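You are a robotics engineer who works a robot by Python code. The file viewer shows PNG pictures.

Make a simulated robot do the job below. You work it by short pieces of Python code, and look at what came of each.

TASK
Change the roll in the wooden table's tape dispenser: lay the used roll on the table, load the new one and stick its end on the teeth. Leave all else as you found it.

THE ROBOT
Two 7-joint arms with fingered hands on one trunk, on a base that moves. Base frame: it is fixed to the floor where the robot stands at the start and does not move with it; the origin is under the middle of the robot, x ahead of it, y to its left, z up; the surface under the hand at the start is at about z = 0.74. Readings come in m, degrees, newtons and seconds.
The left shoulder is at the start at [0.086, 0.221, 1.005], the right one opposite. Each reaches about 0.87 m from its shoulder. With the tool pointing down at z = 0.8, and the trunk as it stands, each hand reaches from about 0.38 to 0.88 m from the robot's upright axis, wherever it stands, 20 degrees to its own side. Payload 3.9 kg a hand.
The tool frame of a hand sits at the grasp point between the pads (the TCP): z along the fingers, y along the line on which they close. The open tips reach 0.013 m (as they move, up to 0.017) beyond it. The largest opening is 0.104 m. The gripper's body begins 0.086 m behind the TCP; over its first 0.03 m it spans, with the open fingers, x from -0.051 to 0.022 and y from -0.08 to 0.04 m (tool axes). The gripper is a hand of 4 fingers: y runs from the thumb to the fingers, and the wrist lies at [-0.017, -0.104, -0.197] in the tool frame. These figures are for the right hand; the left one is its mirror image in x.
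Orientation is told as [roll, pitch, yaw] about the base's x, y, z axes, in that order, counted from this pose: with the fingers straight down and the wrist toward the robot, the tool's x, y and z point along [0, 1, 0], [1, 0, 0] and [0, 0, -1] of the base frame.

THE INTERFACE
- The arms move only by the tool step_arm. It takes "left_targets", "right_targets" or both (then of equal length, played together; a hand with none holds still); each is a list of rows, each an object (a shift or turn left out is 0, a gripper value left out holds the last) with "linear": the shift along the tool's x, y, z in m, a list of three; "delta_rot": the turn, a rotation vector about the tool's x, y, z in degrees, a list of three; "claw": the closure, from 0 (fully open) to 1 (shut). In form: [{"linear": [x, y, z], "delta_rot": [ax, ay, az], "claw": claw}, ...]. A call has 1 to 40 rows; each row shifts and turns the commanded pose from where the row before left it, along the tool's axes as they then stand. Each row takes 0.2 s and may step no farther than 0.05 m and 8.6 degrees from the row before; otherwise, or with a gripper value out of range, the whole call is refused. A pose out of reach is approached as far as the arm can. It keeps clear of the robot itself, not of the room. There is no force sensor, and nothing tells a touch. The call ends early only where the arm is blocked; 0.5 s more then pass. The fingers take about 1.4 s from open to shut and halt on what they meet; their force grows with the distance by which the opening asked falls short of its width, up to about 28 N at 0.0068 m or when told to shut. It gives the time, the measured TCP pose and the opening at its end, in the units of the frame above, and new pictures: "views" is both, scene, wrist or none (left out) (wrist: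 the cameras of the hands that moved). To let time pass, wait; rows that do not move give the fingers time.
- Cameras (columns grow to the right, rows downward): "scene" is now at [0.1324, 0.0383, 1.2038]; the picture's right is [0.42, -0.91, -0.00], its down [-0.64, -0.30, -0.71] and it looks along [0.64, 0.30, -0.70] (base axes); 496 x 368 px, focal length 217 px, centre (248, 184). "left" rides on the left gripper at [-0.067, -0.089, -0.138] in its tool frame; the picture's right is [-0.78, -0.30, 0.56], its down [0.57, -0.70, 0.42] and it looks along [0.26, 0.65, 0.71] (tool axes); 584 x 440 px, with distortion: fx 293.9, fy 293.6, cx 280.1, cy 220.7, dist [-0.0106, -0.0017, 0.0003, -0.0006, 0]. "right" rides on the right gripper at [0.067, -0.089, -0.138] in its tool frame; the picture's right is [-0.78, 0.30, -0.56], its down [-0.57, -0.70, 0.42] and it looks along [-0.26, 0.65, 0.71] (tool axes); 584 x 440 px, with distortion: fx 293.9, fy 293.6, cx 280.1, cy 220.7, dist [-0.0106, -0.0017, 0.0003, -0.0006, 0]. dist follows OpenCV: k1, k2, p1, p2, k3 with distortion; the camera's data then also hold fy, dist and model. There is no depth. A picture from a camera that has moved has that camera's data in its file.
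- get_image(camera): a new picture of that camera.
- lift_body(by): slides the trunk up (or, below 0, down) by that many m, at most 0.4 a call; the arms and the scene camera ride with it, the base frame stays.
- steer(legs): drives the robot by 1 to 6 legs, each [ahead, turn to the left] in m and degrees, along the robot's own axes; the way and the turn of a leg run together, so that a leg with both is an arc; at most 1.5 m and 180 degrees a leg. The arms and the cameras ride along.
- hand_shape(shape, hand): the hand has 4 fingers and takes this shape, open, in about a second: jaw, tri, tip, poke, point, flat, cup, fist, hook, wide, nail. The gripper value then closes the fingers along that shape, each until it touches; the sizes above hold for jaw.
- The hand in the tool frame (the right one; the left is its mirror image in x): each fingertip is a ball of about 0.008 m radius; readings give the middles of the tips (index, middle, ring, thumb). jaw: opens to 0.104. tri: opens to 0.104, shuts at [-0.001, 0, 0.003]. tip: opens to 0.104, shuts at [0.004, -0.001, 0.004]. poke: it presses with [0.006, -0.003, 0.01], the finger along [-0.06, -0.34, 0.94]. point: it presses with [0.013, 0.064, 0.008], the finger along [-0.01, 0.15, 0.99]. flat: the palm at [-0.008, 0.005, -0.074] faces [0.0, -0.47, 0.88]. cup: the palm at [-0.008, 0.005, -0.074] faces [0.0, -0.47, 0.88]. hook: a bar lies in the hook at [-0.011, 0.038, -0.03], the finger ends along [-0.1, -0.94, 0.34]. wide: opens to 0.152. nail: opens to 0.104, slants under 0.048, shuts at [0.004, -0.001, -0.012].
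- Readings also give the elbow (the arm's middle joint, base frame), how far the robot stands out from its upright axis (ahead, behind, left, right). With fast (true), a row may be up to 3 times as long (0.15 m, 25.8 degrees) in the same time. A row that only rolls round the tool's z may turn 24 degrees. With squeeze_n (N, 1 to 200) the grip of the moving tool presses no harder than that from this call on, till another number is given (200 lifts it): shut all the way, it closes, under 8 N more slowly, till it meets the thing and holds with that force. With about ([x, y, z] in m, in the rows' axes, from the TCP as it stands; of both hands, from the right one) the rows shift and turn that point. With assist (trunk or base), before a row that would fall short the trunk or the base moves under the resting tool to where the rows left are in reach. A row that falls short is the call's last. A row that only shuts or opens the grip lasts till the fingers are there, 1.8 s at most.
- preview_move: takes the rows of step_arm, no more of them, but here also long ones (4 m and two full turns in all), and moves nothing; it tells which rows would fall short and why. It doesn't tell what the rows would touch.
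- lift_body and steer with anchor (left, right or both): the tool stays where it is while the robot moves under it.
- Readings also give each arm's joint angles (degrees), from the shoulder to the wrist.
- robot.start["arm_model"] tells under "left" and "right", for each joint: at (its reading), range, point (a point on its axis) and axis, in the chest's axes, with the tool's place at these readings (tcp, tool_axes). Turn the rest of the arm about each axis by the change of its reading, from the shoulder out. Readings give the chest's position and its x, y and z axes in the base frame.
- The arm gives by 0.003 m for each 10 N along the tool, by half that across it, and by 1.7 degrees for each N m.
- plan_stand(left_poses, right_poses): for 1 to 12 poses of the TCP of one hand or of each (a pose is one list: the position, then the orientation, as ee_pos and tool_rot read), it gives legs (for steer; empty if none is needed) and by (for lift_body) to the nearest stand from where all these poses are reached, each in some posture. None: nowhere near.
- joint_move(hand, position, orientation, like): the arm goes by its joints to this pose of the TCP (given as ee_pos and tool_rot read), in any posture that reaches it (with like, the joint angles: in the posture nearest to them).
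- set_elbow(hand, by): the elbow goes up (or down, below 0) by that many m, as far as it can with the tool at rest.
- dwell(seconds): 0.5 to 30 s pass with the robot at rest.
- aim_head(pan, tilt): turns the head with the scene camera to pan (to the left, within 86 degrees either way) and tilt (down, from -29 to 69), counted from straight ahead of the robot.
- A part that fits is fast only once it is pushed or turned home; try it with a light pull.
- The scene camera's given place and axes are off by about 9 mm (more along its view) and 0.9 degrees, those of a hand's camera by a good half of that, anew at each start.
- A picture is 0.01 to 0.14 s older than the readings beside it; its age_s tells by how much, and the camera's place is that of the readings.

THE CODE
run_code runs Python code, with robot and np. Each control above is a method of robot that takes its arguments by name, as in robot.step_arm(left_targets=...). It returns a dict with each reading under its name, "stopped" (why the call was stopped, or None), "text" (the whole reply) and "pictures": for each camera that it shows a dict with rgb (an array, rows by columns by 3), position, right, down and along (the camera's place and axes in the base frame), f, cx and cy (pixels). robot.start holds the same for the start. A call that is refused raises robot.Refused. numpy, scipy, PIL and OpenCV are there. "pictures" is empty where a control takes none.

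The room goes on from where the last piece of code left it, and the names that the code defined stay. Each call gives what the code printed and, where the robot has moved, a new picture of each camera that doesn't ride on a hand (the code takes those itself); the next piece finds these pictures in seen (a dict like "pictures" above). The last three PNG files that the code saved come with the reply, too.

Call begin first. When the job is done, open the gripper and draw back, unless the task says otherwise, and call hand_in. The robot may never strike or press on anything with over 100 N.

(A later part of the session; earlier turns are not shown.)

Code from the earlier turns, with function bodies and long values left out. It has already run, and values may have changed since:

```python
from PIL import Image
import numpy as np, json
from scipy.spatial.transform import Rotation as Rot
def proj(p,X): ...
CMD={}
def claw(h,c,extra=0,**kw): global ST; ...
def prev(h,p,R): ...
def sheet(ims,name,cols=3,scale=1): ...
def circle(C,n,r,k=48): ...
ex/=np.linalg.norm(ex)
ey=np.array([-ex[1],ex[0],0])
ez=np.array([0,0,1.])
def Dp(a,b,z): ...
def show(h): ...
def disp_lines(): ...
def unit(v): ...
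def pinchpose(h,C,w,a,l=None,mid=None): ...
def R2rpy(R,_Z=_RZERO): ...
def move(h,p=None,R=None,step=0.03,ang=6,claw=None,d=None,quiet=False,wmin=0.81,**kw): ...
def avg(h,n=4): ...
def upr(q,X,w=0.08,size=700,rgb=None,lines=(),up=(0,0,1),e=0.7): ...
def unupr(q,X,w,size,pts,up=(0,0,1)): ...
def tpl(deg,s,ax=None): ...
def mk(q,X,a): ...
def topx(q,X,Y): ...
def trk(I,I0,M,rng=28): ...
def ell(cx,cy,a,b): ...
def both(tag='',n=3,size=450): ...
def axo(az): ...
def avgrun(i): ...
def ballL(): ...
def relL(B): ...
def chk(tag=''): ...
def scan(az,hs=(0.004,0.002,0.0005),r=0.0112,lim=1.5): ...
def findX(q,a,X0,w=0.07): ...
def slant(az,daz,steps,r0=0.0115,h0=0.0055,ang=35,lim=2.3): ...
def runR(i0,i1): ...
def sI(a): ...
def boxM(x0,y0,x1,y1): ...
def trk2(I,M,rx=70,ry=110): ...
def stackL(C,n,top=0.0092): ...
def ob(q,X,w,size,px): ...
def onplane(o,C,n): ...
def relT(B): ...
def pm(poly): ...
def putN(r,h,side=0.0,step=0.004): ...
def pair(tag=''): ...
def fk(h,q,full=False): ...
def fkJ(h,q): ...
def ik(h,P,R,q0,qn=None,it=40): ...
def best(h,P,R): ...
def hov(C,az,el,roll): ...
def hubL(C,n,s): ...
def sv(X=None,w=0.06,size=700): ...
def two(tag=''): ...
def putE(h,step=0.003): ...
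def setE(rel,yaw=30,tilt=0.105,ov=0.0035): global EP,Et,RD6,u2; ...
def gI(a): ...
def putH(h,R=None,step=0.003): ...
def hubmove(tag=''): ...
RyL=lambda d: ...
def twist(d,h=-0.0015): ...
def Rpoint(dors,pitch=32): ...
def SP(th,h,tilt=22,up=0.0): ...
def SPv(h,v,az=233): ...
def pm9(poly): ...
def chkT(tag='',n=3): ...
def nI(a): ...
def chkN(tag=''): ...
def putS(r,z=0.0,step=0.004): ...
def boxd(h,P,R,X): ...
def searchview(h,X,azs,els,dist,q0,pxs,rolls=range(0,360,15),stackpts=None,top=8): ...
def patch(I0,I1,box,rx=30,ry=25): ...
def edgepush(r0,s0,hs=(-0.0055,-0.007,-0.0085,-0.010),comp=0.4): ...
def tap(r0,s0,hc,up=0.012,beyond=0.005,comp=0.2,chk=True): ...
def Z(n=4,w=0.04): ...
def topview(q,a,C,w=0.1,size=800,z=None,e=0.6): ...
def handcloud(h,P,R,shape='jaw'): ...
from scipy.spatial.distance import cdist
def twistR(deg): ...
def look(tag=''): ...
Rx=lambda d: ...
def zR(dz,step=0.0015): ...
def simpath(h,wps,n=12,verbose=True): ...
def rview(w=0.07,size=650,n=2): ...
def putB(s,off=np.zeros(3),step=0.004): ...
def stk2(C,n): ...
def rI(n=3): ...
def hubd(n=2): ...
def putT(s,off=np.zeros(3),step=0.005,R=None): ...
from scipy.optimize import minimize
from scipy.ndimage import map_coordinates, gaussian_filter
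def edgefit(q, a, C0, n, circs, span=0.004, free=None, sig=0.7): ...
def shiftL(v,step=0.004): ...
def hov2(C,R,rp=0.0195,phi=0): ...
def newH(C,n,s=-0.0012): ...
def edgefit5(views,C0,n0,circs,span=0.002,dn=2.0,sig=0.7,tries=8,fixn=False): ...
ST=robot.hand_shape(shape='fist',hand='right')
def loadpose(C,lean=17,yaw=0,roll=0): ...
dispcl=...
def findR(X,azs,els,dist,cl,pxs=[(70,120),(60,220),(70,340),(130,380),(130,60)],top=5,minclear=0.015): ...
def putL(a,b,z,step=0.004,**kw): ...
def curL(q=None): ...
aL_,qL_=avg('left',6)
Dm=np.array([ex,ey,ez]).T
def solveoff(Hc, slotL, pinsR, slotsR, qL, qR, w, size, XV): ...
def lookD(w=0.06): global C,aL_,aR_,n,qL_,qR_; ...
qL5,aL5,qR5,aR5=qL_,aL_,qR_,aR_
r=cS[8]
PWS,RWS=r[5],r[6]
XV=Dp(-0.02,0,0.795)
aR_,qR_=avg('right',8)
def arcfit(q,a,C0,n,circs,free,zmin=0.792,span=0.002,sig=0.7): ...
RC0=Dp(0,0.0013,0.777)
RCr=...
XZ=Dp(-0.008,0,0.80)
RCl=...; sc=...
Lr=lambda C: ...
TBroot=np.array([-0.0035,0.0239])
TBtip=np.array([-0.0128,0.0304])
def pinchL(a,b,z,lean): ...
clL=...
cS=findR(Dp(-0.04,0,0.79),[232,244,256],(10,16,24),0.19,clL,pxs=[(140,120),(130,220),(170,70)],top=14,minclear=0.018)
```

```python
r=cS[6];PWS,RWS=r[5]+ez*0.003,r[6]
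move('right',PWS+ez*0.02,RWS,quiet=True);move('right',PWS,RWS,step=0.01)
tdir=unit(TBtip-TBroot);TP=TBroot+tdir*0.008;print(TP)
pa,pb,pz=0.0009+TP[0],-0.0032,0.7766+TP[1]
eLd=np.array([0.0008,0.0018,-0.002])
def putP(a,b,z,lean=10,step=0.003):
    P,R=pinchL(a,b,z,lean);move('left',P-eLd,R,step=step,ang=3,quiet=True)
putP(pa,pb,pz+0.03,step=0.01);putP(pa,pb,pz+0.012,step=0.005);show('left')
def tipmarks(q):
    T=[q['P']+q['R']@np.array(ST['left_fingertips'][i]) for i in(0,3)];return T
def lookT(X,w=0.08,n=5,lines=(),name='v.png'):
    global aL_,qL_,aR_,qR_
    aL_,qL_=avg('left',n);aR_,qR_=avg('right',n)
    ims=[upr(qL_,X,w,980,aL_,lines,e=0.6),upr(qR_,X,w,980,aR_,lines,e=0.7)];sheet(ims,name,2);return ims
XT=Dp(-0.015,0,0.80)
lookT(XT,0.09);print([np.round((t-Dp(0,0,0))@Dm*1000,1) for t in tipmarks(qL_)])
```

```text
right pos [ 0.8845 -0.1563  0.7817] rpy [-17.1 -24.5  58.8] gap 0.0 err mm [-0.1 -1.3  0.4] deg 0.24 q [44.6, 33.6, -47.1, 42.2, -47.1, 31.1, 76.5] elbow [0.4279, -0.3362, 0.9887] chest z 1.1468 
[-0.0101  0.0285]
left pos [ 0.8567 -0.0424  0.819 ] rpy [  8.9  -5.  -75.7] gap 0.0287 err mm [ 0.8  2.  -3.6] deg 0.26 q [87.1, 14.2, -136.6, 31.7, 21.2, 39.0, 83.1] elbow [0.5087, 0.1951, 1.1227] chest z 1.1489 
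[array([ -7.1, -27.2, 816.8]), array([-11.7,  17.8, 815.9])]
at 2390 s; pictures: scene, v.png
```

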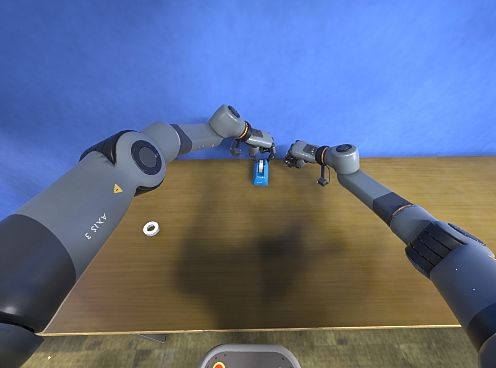

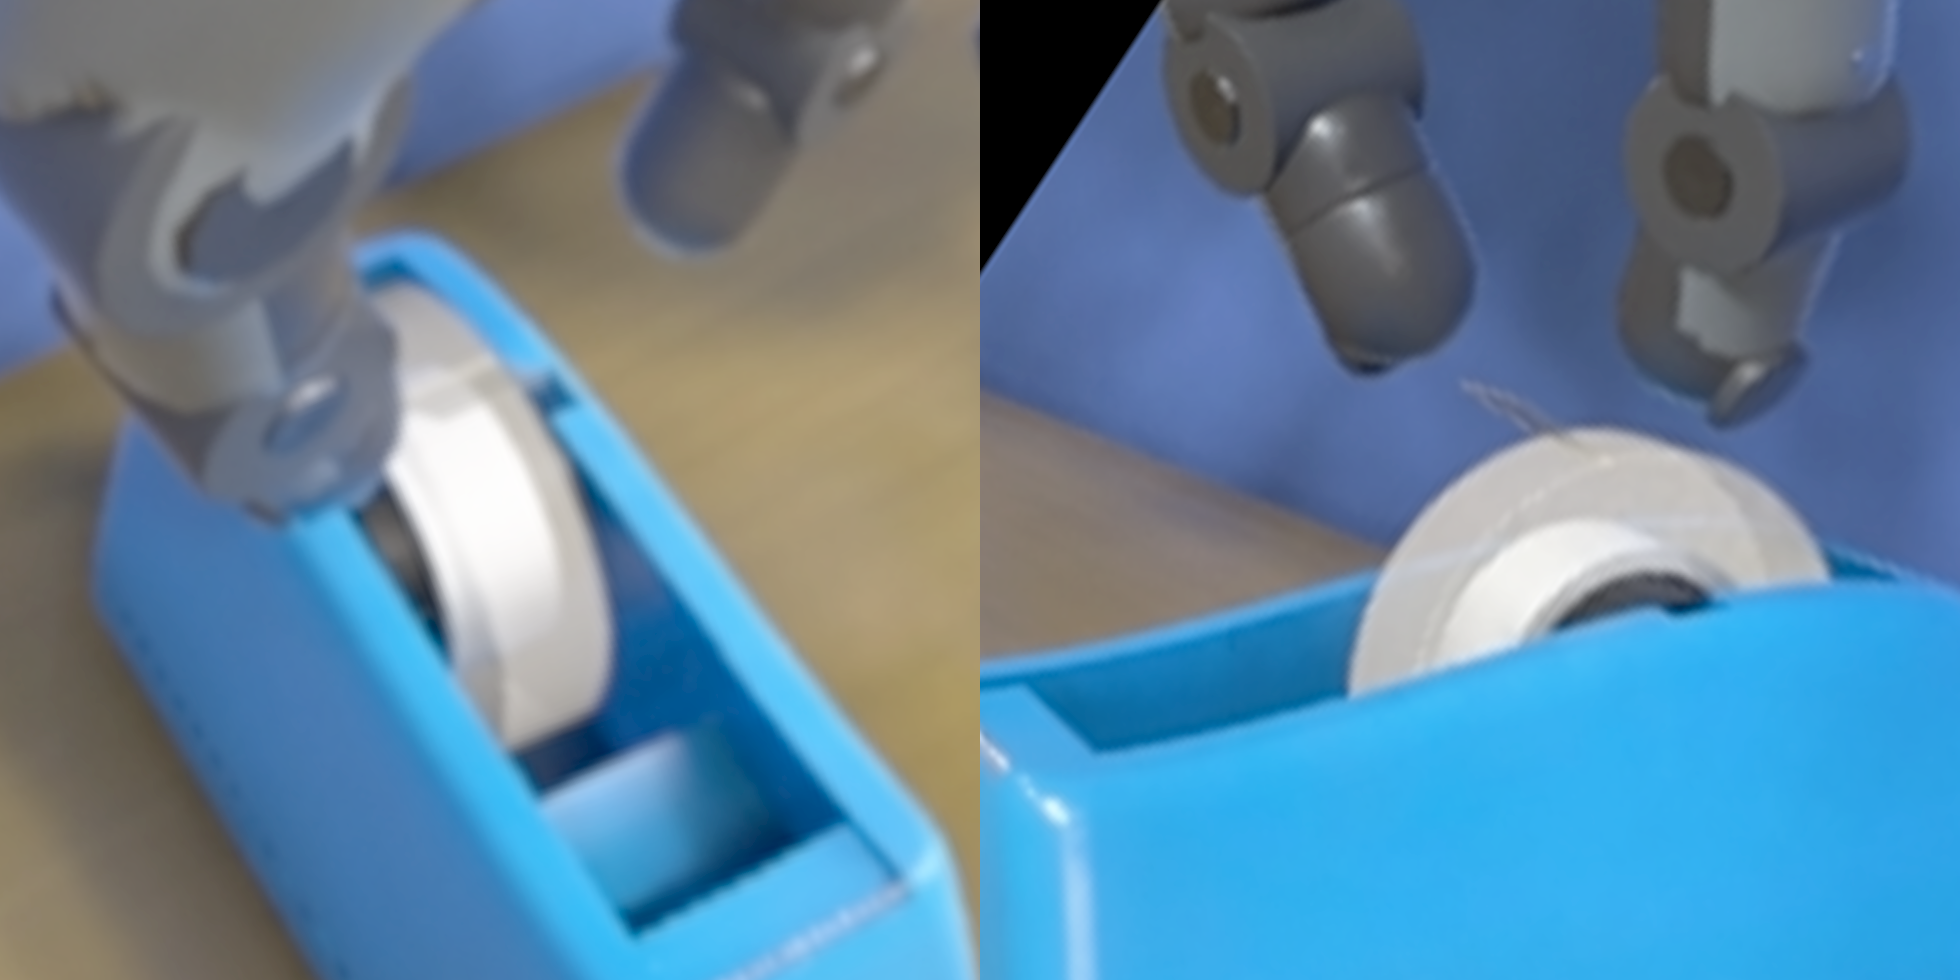

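```python
putP(pa,pb,pz+0.002,step=0.003)
claw('left',0.80,extra=2)
XT=Dp(-0.01,0,0.803)
aL_,qL_=avg('left',6);aR_,qR_=avg('right',6)
RCl,sc=arcfit(qL_,aL_,Dp(0.0009,-0.0032,0.7766),ey,[(0.00625,0.0242,0.6,140,180),(-0.00625,0.0242,1,70,185),(0.00625,0.01525,0.5,130,160),(-0.00625,0.01525,0.6,100,170)],[ex,ey,ez],span=0.002)
RCr,sc2=arcfit(qR_,aR_,RC0,ey,[(0.00625,0.0242,1,120,170),(-0.00625,0.0242,1,25,55),(0.00625,0.01525,0.7,80,150),(-0.00625,0.01525,0.4,90,150),(-0.0126,0.0116,0.7,70,120)],[ex,ez])
print((RCl-Dp(0,0,0))@Dm,sc,(RCr-Dp(0,0,0))@Dm,sc2)
T=tipmarks(qL_);print('tips rel roll (left frame)',[np.round((t-RCl)@Dm*1000,1) for t in T])
def tabL(C): 
    c=[C+ex*p[0]+ez*p[1]+ey*b for p,b in[(TBroot,0.00625),(TBtip,0.00625),(TBtip,-0.00625),(TBroot,-0.00625),(TBroot,0.00625)]];return [(np.array(c),'lime')]
def balls(q,T): return [(circle(t,t-q['position'],0.007),'yellow') for t in T]
sheet([upr(qL_,XT,0.06,980,aL_,Lr(RCl)+tabL(RCl)+balls(qL_,T),e=0.6),upr(qR_,XT,0.06,980,aR_,Lr(RCr)[::2]+tabL(RCr)+balls(qR_,[t-RCl+RCr for t in T]),e=0.7)],'v.png',2)
```

```text
left gap 0.0217 tips [[-0.0079, 0.017, 0.0036], [0.0116, -0.0036, -0.0464], [0.0304, -0.0065, -0.0535], [-0.0003, -0.0199, 0.0022]] None
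[ 0.001  -0.0034  0.7777] 21.297368997375642 [0.0006 0.0013 0.778 ] 28.468476636042222
tips rel roll (left frame) [array([ -8.4, -20.1,  30.8]), array([-12.6,  17.3,  30.1])]
at 2393 s; pictures: scene, v.png
```

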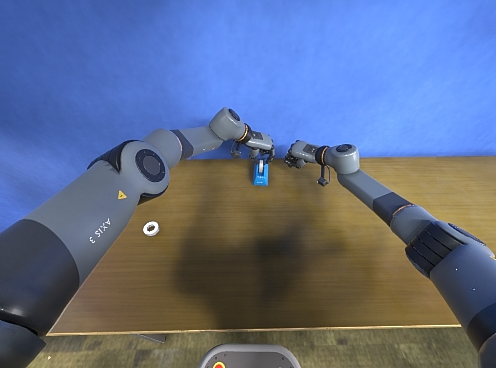

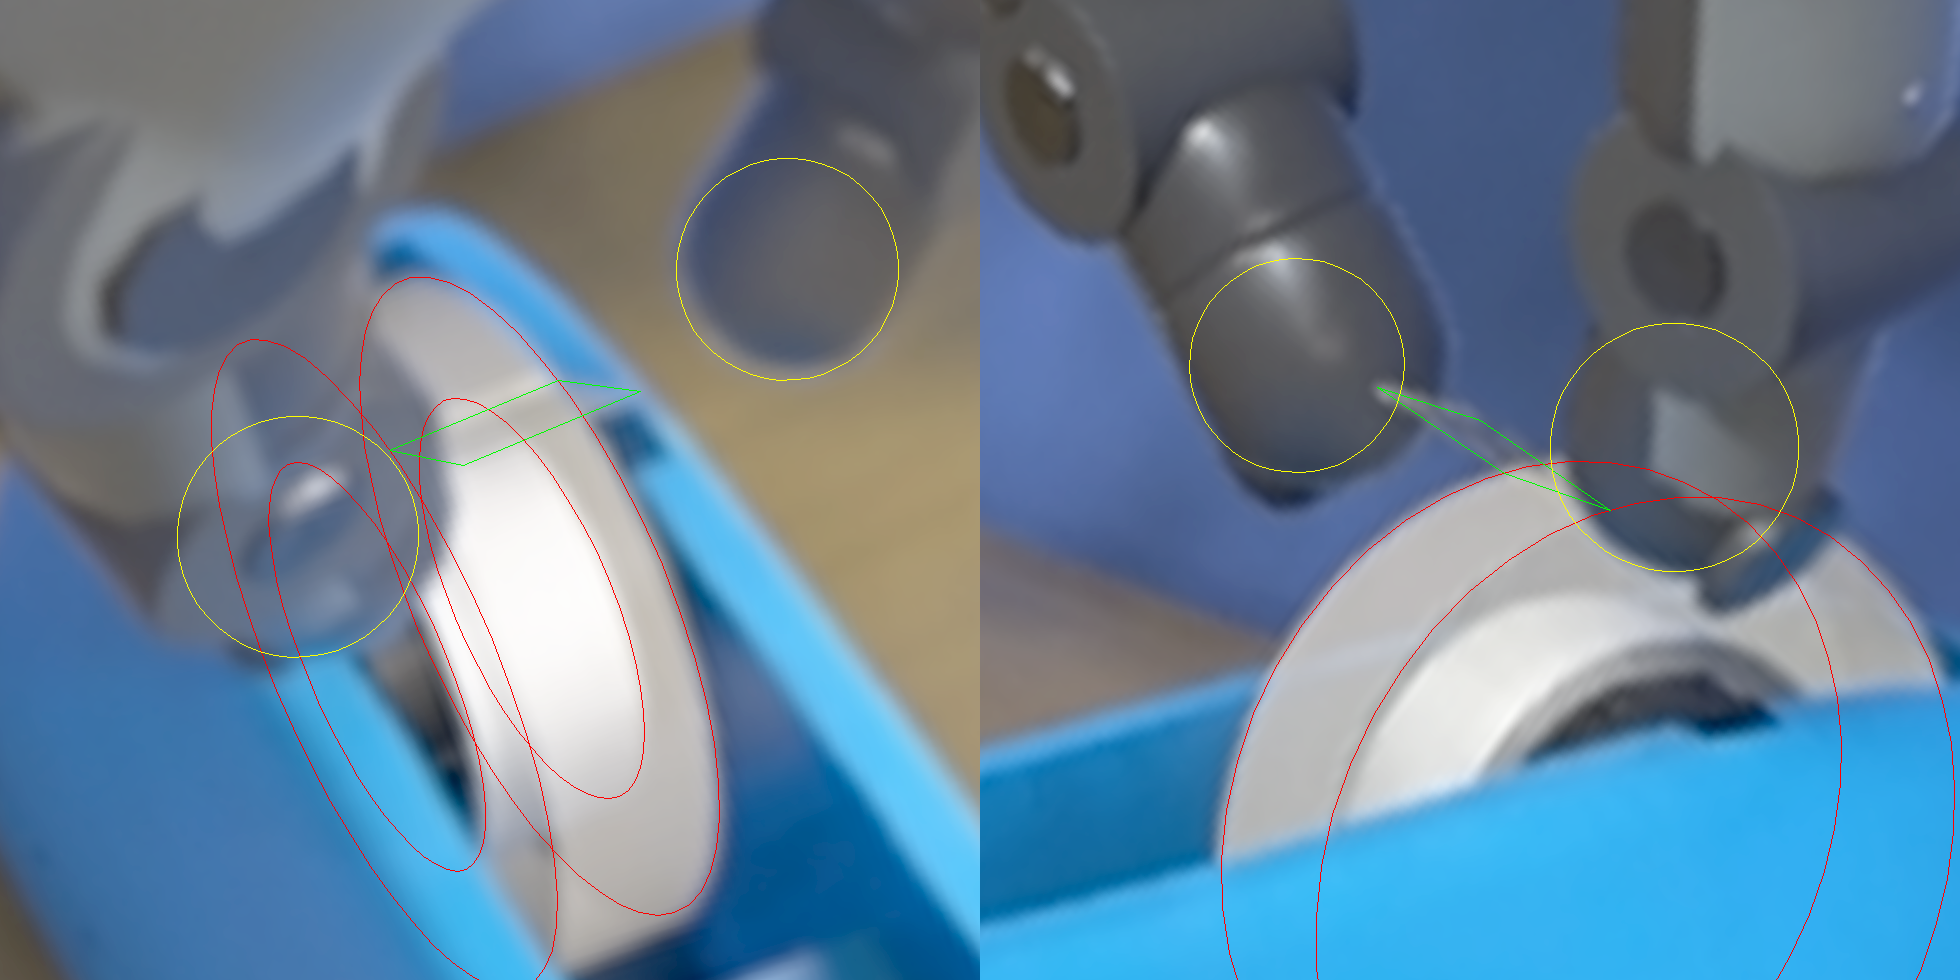

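```python
pa-=0.0003;pb+=0.0016
putP(pa,pb,pz,step=0.002)
claw('left',0.84,extra=1,squeeze_n=3)
def lookB(X=XT,w=0.06,n=4):
    global aL_,qL_,aR_,qR_
    aL_,qL_=avg('left',n);aR_,qR_=avg('right',n)
    return [upr(qL_,X,w,800,aL_,(),e=0.6),upr(qR_,X,w,800,aR_,(),e=0.7)]
i1=lookB();print('tips rel roll',[np.round((t-RCl)@Dm*1000,1) for t in tipmarks(qL_)])
sheet(i1,'v.png',2,1.2)
```

```text
left gap 0.0172 tips [[-0.0076, 0.0151, 0.0045], [0.0116, -0.0036, -0.0464], [0.0304, -0.0065, -0.0535], [-0.0001, -0.0176, 0.0038]] None
tips rel roll [array([ -9.2, -16.6,  27.1]), array([-12.2,  16.8,  26.1])]
at 2395 s; pictures: scene, v.png
```

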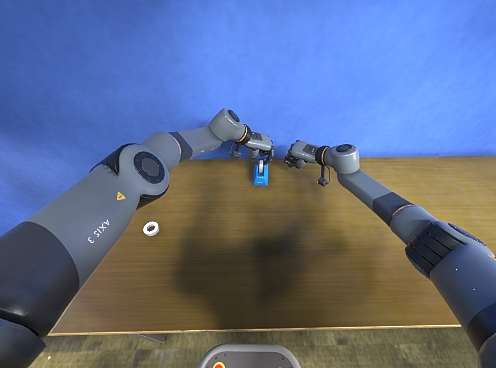

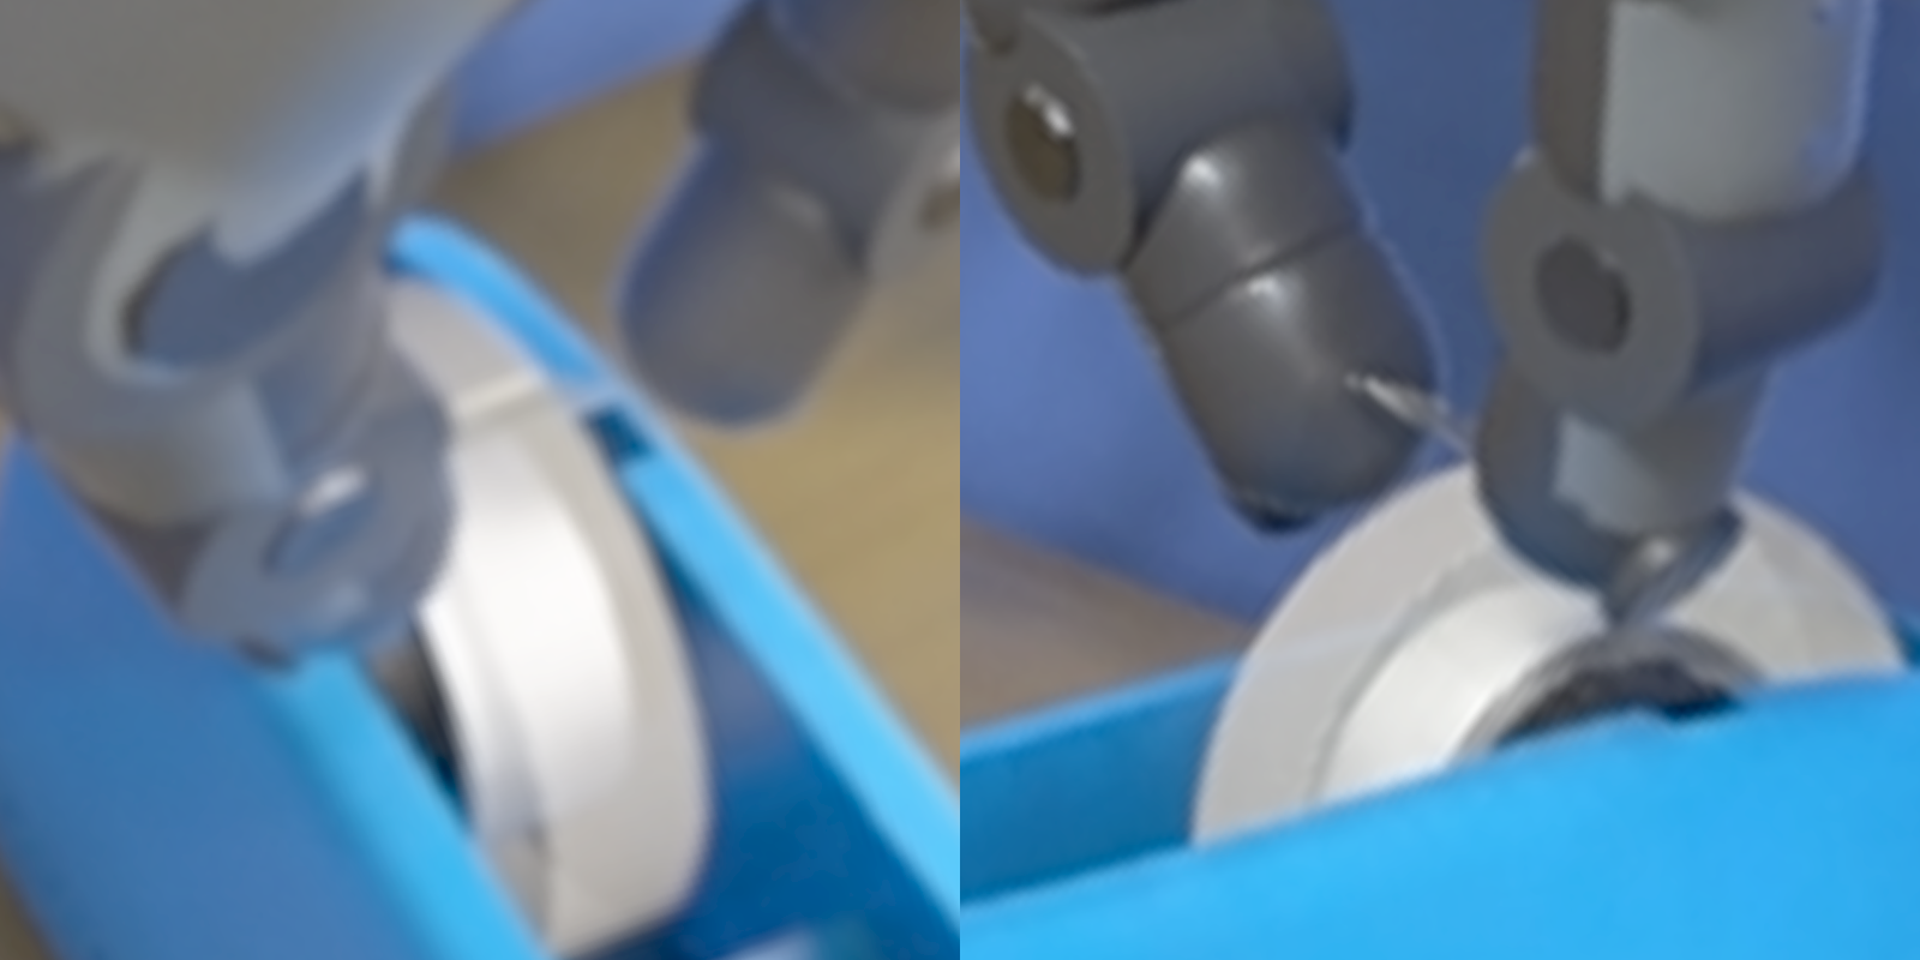

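```python
pa-=0.0008;pz+=0.0002
putP(pa,pb,pz,step=0.002)
claw('left',1.0,extra=5,squeeze_n=3)
i1=lookB();print('tips rel roll',[np.round((t-RCl)@Dm*1000,1) for t in tipmarks(qL_)])
sheet(i1,'v.png',2,1.2)
```

```text
left gap 0.0075 tips [[-0.0067, 0.0063, 0.0031], [0.0107, -0.0035, -0.0523], [0.0299, -0.006, -0.0593], [-0.0003, -0.0094, 0.0023]] None
tips rel roll [array([-11.5,  -7.8,  28.1]), array([-10.4,   9.2,  28.5])]
at 2397 s; pictures: scene, v.png
```

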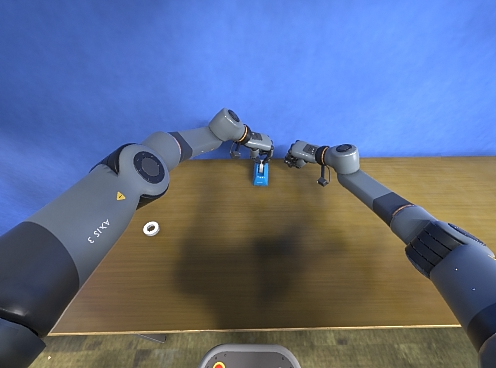

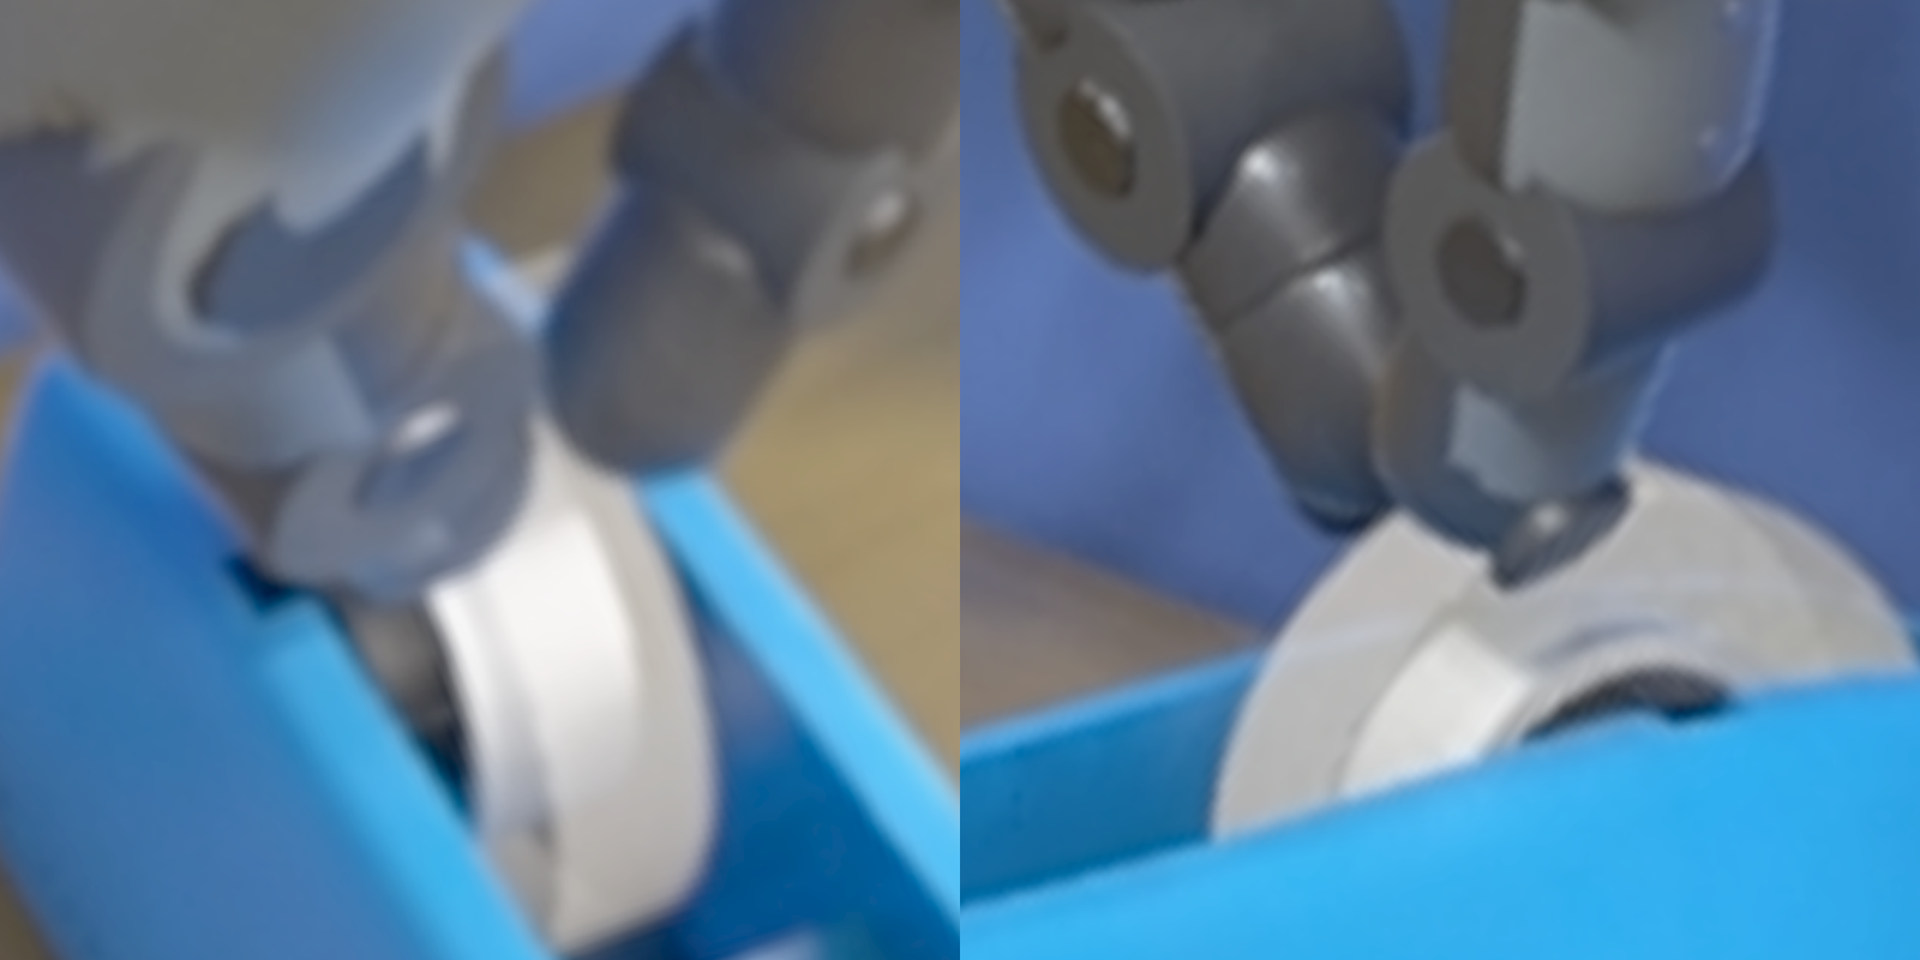

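```python
putP(pa-0.002,pb,pz+0.002,step=0.001);print(ST['left_finger_gap'],ST['left_fingertips'])
i1=lookB()
putP(pa-0.007,pb,pz+0.005,step=0.0015);print(ST['left_finger_gap'],ST['left_fingertips'])
i2=lookB()
sheet(i1+i2,'v.png',2,0.85)
```

```text
0.0 [[-0.0069, 0.0069, 0.0044], [0.011, -0.0038, -0.0464], [0.0302, -0.0071, -0.0539], [-0.0008, -0.0077, 0.003]]
0.0 [[-0.0064, 0.0049, 0.0041], [0.0104, -0.0029, -0.0516], [0.0312, -0.0059, -0.0587], [0.0, -0.0062, 0.003]]
at 2399 s; pictures: scene, v.png
```

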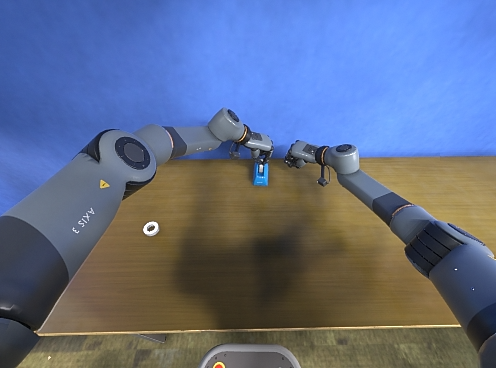

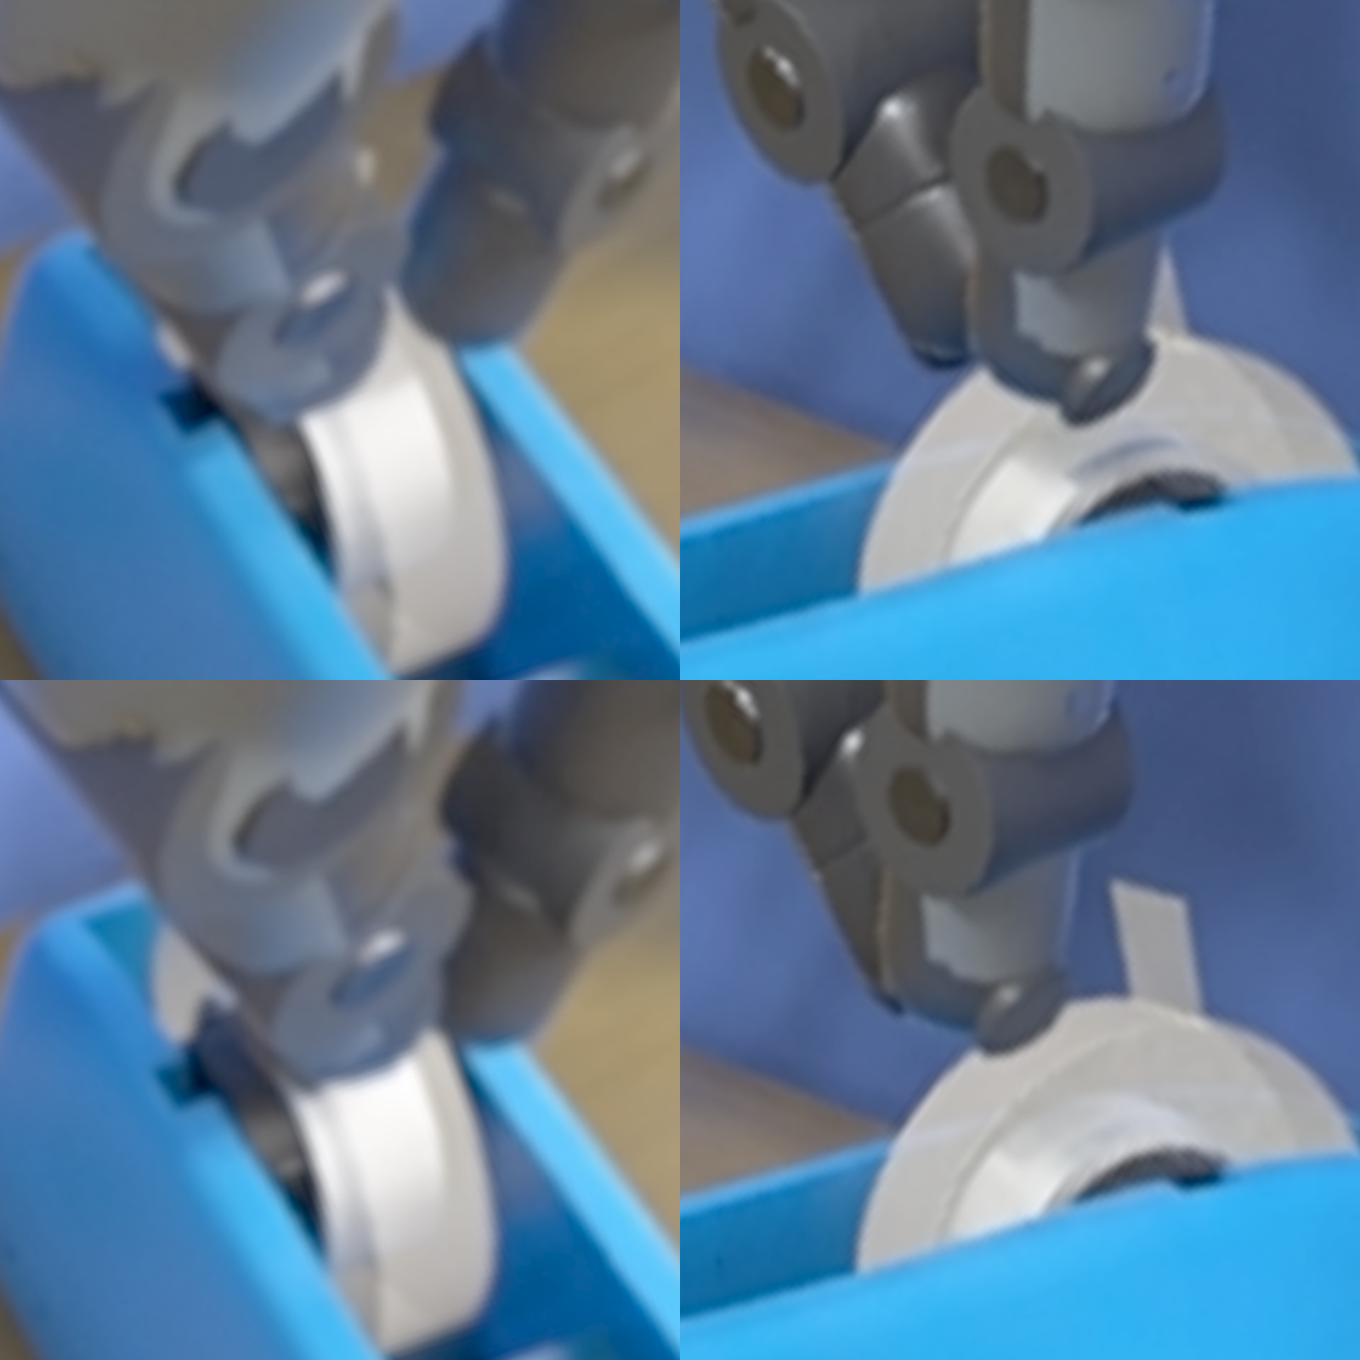

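```python
putP(pa-0.012,pb,pz+0.012,step=0.003);putP(pa-0.02,pb,pz+0.045,step=0.01)
claw('left',0.80,extra=2,squeeze_n=6)
XT=Dp(0.0,0,0.803)
aL_,qL_=avg('left',6);aR_,qR_=avg('right',6)
RCr,sc2=arcfit(qR_,aR_,RC0,ey,[(0.00625,0.0242,1,95,170),(-0.00625,0.0242,1,25,55),(0.00625,0.01525,0.7,80,150),(-0.00625,0.01525,0.4,90,150),(-0.0126,0.0116,0.7,70,120)],[ex,ez])
print((RCr-Dp(0,0,0))@Dm,sc2)
sheet([upr(qL_,XT,0.06,980,aL_,(),e=0.6),upr(qR_,XT,0.06,980,aR_,Lr(RCr)[::2],e=0.7)],'v.png',2)
```

```text
left gap 0.0225 tips [[-0.0081, 0.0175, 0.0042], [0.0116, -0.0039, -0.0464], [0.0307, -0.0069, -0.0539], [-0.0004, -0.0185, 0.0031]] None
[0.0019 0.0013 0.7778] 27.777838262204526
at 2403 s; pictures: scene, v.png
```

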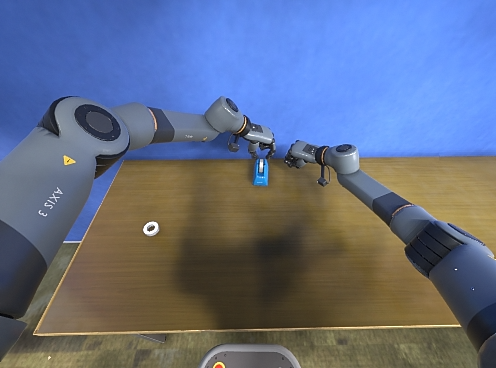

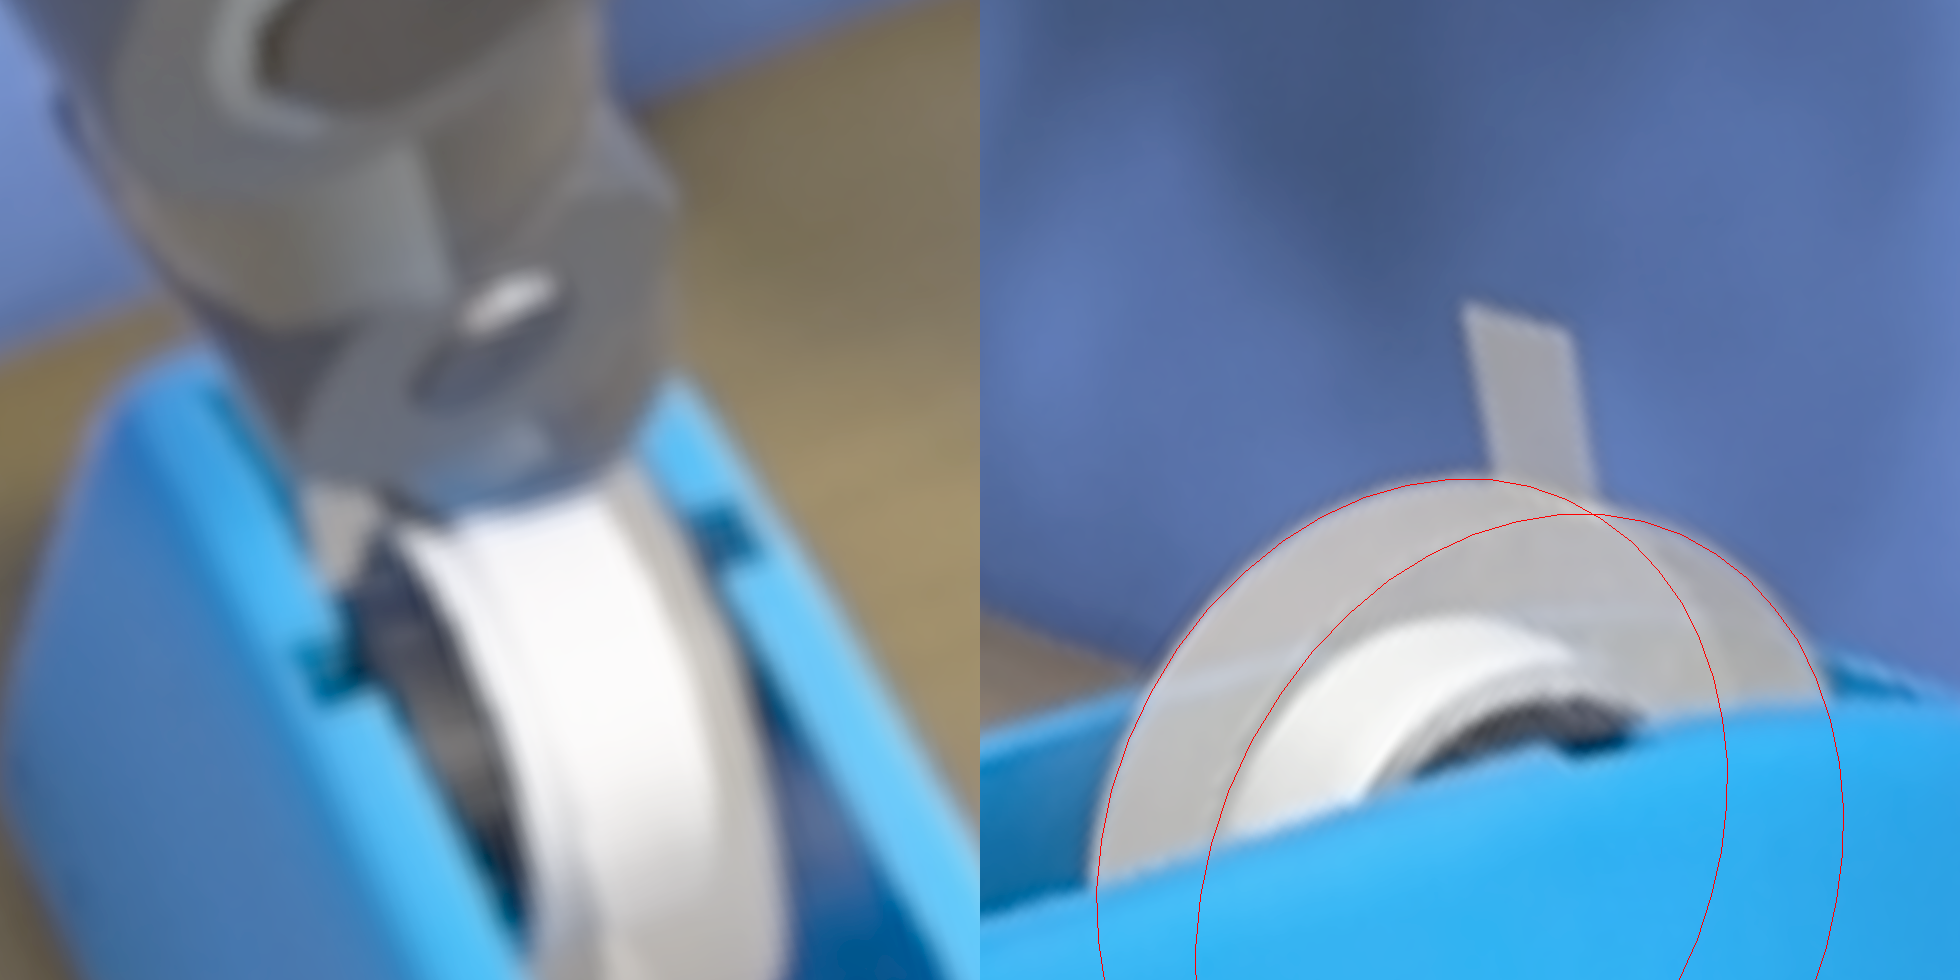

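```python
pp={}
for nm,px,bb in(('tip far',(485,300),0.00625),('tip near',(590,332),-0.00625),('root far',(515,478),0.00625),('root near',(618,510),-0.00625)):
    u=unupr(qR_,XT,0.06,980,[px])[0];p=onplane((qR_,*u),RCr+ey*bb,ey)-RCr;pp[nm]=p@Dm
    print(nm,np.round(p@Dm*1000,1),'r %.1f ang %.1f'%(np.hypot(p@ex,p[2])*1000,np.degrees(np.arctan2(p[2],p@ex))))
TBroot=((pp['root far']+pp['root near'])/2)[[0,2]];TBtip=((pp['tip far']+pp['tip near'])/2)[[0,2]]
tdir=unit(TBtip-TBroot);print(TBroot,TBtip,np.degrees(np.arctan2(tdir[0],tdir[1])))
lC=np.array([-0.0066,0.0135,0.001]);mC=np.array([-0.0034,-0.0006,0.0035])
def flatL(a,b,z,lean):
    ap=-ez*np.cos(np.radians(lean))+ex*np.sin(np.radians(lean));w=ex*np.cos(np.radians(lean))+ez*np.sin(np.radians(lean))
    return pinchpose('left',Dp(a,b,z),w,ap,l=lC,mid=mC)
P,R=flatL(0,0,0.81,8);print(P,R2rpy(R))
simpath('left',[(P+np.array([-0.03,0,0.05]),R),(P,R),flatL(-0.065,0,0.793,20)])
for a,z,le in[(0,0.81,8),(-0.065,0.793,20)]:
    print(cdist(handcloud('left',*flatL(a,-0.002,z,le),'jaw'),handcloud('right',*CMD['right'],'fist')).min())
```

```text
tip far [ 2.7  6.3 35.6] r 35.7 ang 85.7
tip near [ 2.1 -6.3 35.3] r 35.4 ang 86.7
root far [ 5.   6.3 23.8] r 24.4 ang 78.2
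root near [ 4.2 -6.2 24.1] r 24.5 ang 80.1
[0.0046 0.024 ] [0.0024 0.0354] -11.00684558962497
[ 0.8608 -0.0364  0.8132] [ -5.2458 -10.5928  23.1466]
[ 0.831 -0.036  0.863] [ -5. -11.  23.] q [ 111.   13. -133.   78.   68.  -49.  132.] e 0.000 jump 9 wrist 1.033 elbow 1.182 low 0.831
[ 0.861 -0.036  0.813] [ -5. -11.  23.] q [ 101.    6. -135.   62.   69.  -46.  127.] e 0.000 jump 2 wrist 0.985 elbow 1.180 low 0.782
[ 0.795 -0.033  0.796] [-11. -21.  25.] q [ 104.    9. -138.   84.   45.  -59.  159.] e 0.000 jump 4 wrist 0.935 elbow 1.185 low 0.749
0.03581303750640712
0.07214825729390759
at 2403 s; pictures: none, as the robot has not moved
```

```python
P,R=flatL(0,-0.002,0.81,10)
r=prev('left',P+np.array([-0.03,0,0.06]),R)
r=prev('left',*flatL(-0.065,-0.002,0.793,20))
print(ST['left_joint angles'],ST['left_elbow'])
```

```text
every row is in reach
left fingertips at the last pose, as now bent (base frame): [[0.851, -0.037, 0.872], [0.812, -0.028, 0.914], [0.801, -0.011, 0.919], [0.815, -0.044, 0.864]]
every row is in reach
left fingertips at the last pose, as now bent (base frame): [[0.815, -0.033, 0.798], [0.77, -0.023, 0.833], [0.757, -0.007, 0.835], [0.781, -0.04, 0.784]]
[92.3, 25.3, -125.6, 49.4, 6.0, 32.1, 88.6] [0.5133, 0.2321, 1.1704]
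at 2403 s; pictures: scene
```

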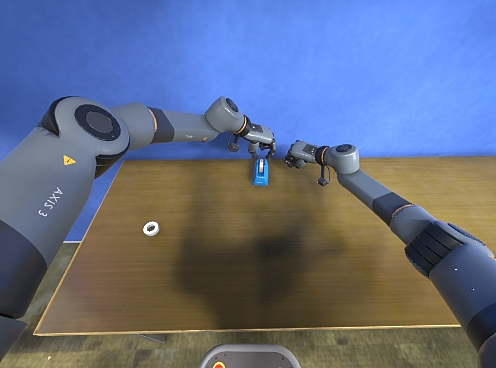

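```python
def putF(a,b,z,lean=10,step=0.003):
    P,R=flatL(a,b,z,lean);move('left',P,R,step=step,ang=4,quiet=True)
P,R=flatL(-0.03,-0.002,0.875,10)
move('left',d=[0,0,0.02],quiet=True);move('left',P,R,step=0.01,ang=5)
putF(0.003,-0.002,0.85,step=0.01);putF(0.003,-0.002,0.833,step=0.005);show('left')
aL_,qL_=avg('left',6);aR_,qR_=avg('right',6)
T=tipmarks(qL_);print('tips',[np.round((t-Dp(0,0,0))@Dm*1000,1) for t in T])
XT=Dp(0,0,0.812)
sheet([upr(qL_,XT,0.08,980,aL_,Lr(RCr)[::2]+tabL(RCr)+balls(qL_,T),e=0.6),upr(qR_,XT,0.08,980,aR_,Lr(RCr)[::2]+tabL(RCr)+balls(qR_,T),e=0.7)],'v.png',2)
```

```text
left pos [ 0.8308 -0.0355  0.877 ] rpy [ -6.1 -12.3  23.6] gap 0.0225 err mm [ 0.1  1.1 -1.2] deg 0.3 q [103.0, 20.1, -120.3, 80.1, 56.4, -59.4, 128.5] elbow [0.5053, 0.1885, 1.2203] chest z 1.15 
left pos [ 0.8653 -0.0359  0.8344] rpy [ -5.9 -12.5  23.5] gap 0.0225 err mm [ 1.7  2.7 -1.8] deg 0.36 q [96.2, 12.5, -122.6, 64.3, 57.5, -54.0, 124.2] elbow [0.5062, 0.1632, 1.172] chest z 1.1496 
tips [array([ 21.8,   2.9, 835.8]), array([-13.2,  -6.1, 828.3])]
at 2410 s; pictures: scene, v.png
```

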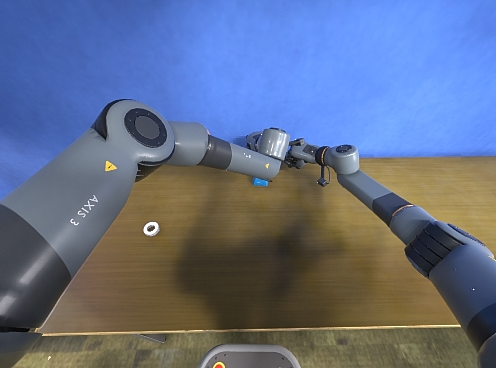

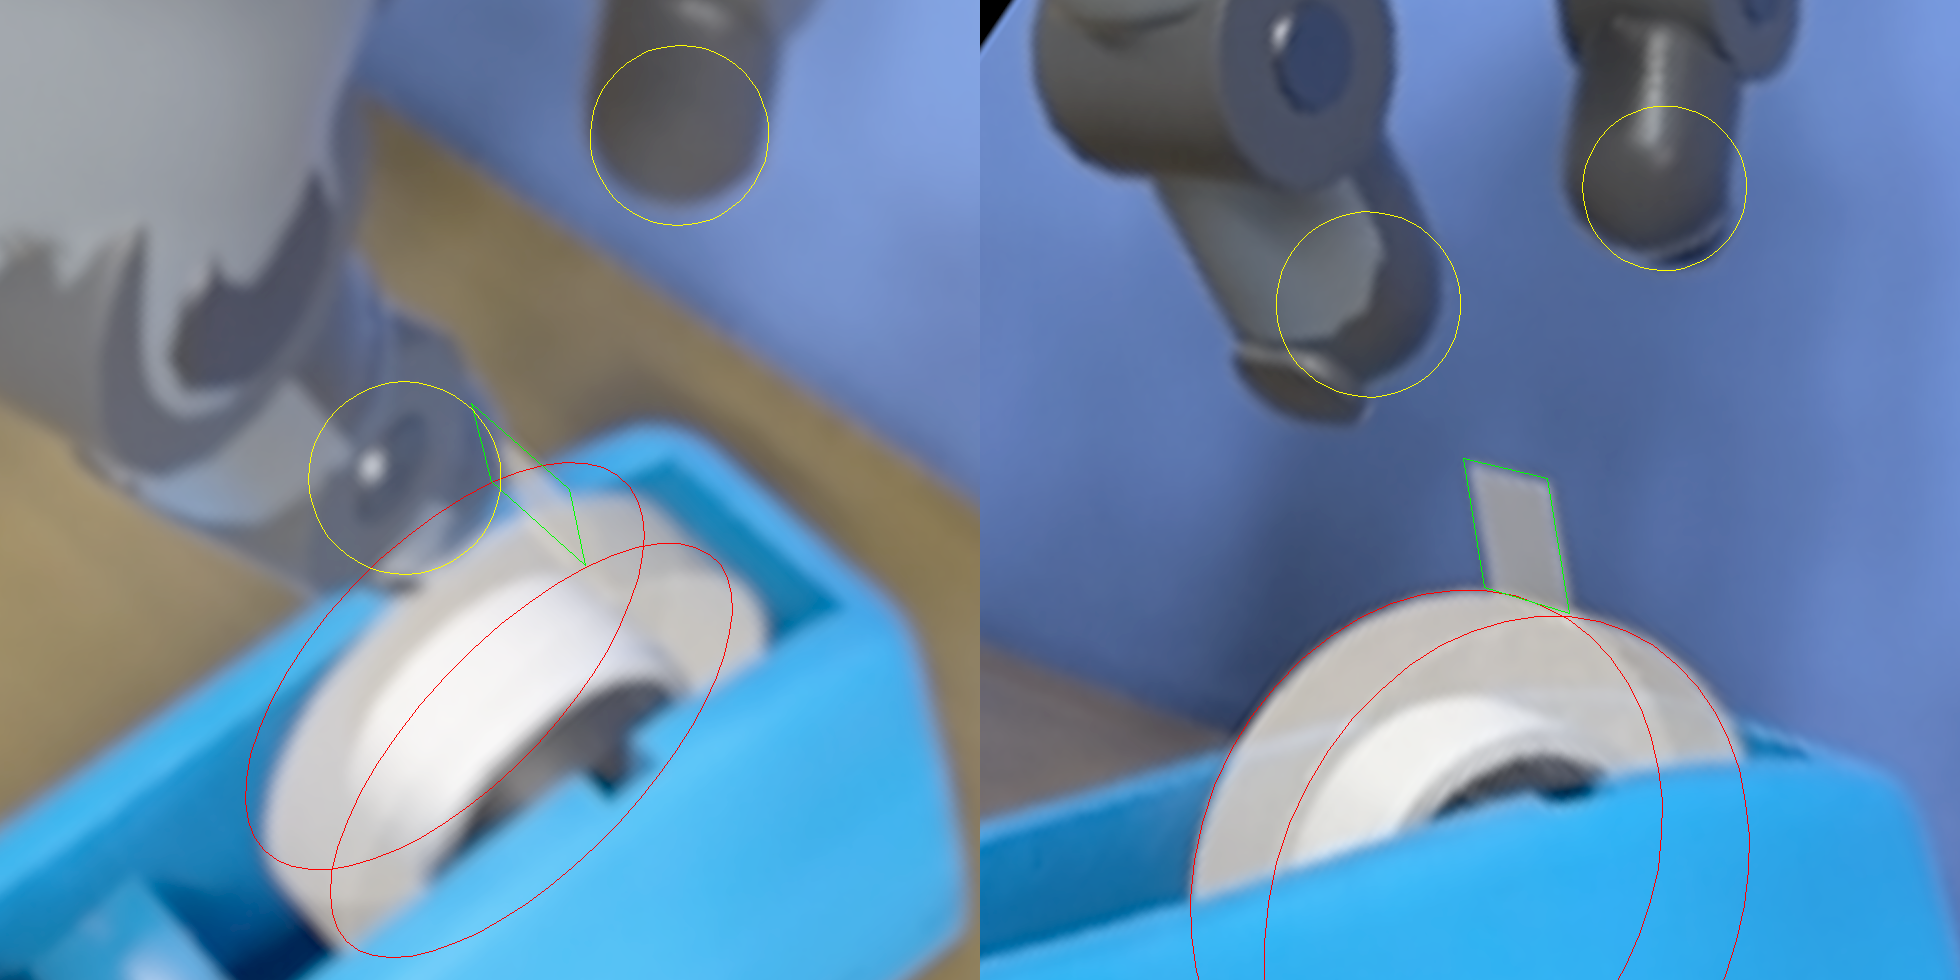

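```python
def relfit(show_=True,X=None,w=0.07):
    global RCl,RCr
    RCl,sc=arcfit(qL_,aL_,Dp(0.001,-0.003,0.7775),ey,[(0.00625,0.0242,1,135,185),(-0.00625,0.0242,0.7,30,70),(0.00625,0.01525,0.6,100,165),(-0.0126,0.0116,0.7,75,130)],[ex,ey],span=0.002)
    T=tipmarks(qL_);print('roll (left frame)',np.round((RCl-Dp(0,0,0))@Dm*1000,1),'%.1f'%sc,'tips rel roll',[np.round((t-RCl)@Dm*1000,1) for t in T],'mid',np.round(((T[0]+T[1])/2-RCl)@Dm*1000,1))
    X=XT if X is None else X
    sheet([upr(qL_,X,w,980,aL_,Lr(RCl)[::2]+tabL(RCl)+balls(qL_,T),e=0.6),upr(qR_,X,w,980,aR_,tabL(RCr)+balls(qR_,[t-RCl+RCr for t in T]),e=0.7)],'v.png',2)
fa,fb,fz=0.003,-0.0035,0.820
putF(fa,fb,fz,step=0.004)
aL_,qL_=avg('left',6);aR_,qR_=avg('right',6)
XT=Dp(0,0,0.806);relfit()
```

```text
roll (left frame) [  1.2  -1.9 777.5] 18.8 tips rel roll [array([20.3,  2.7, 45.7]), array([-14.7,  -6.3,  38.3])] mid [ 2.8 -1.8 42. ]
at 2411 s; pictures: scene, v.png
```

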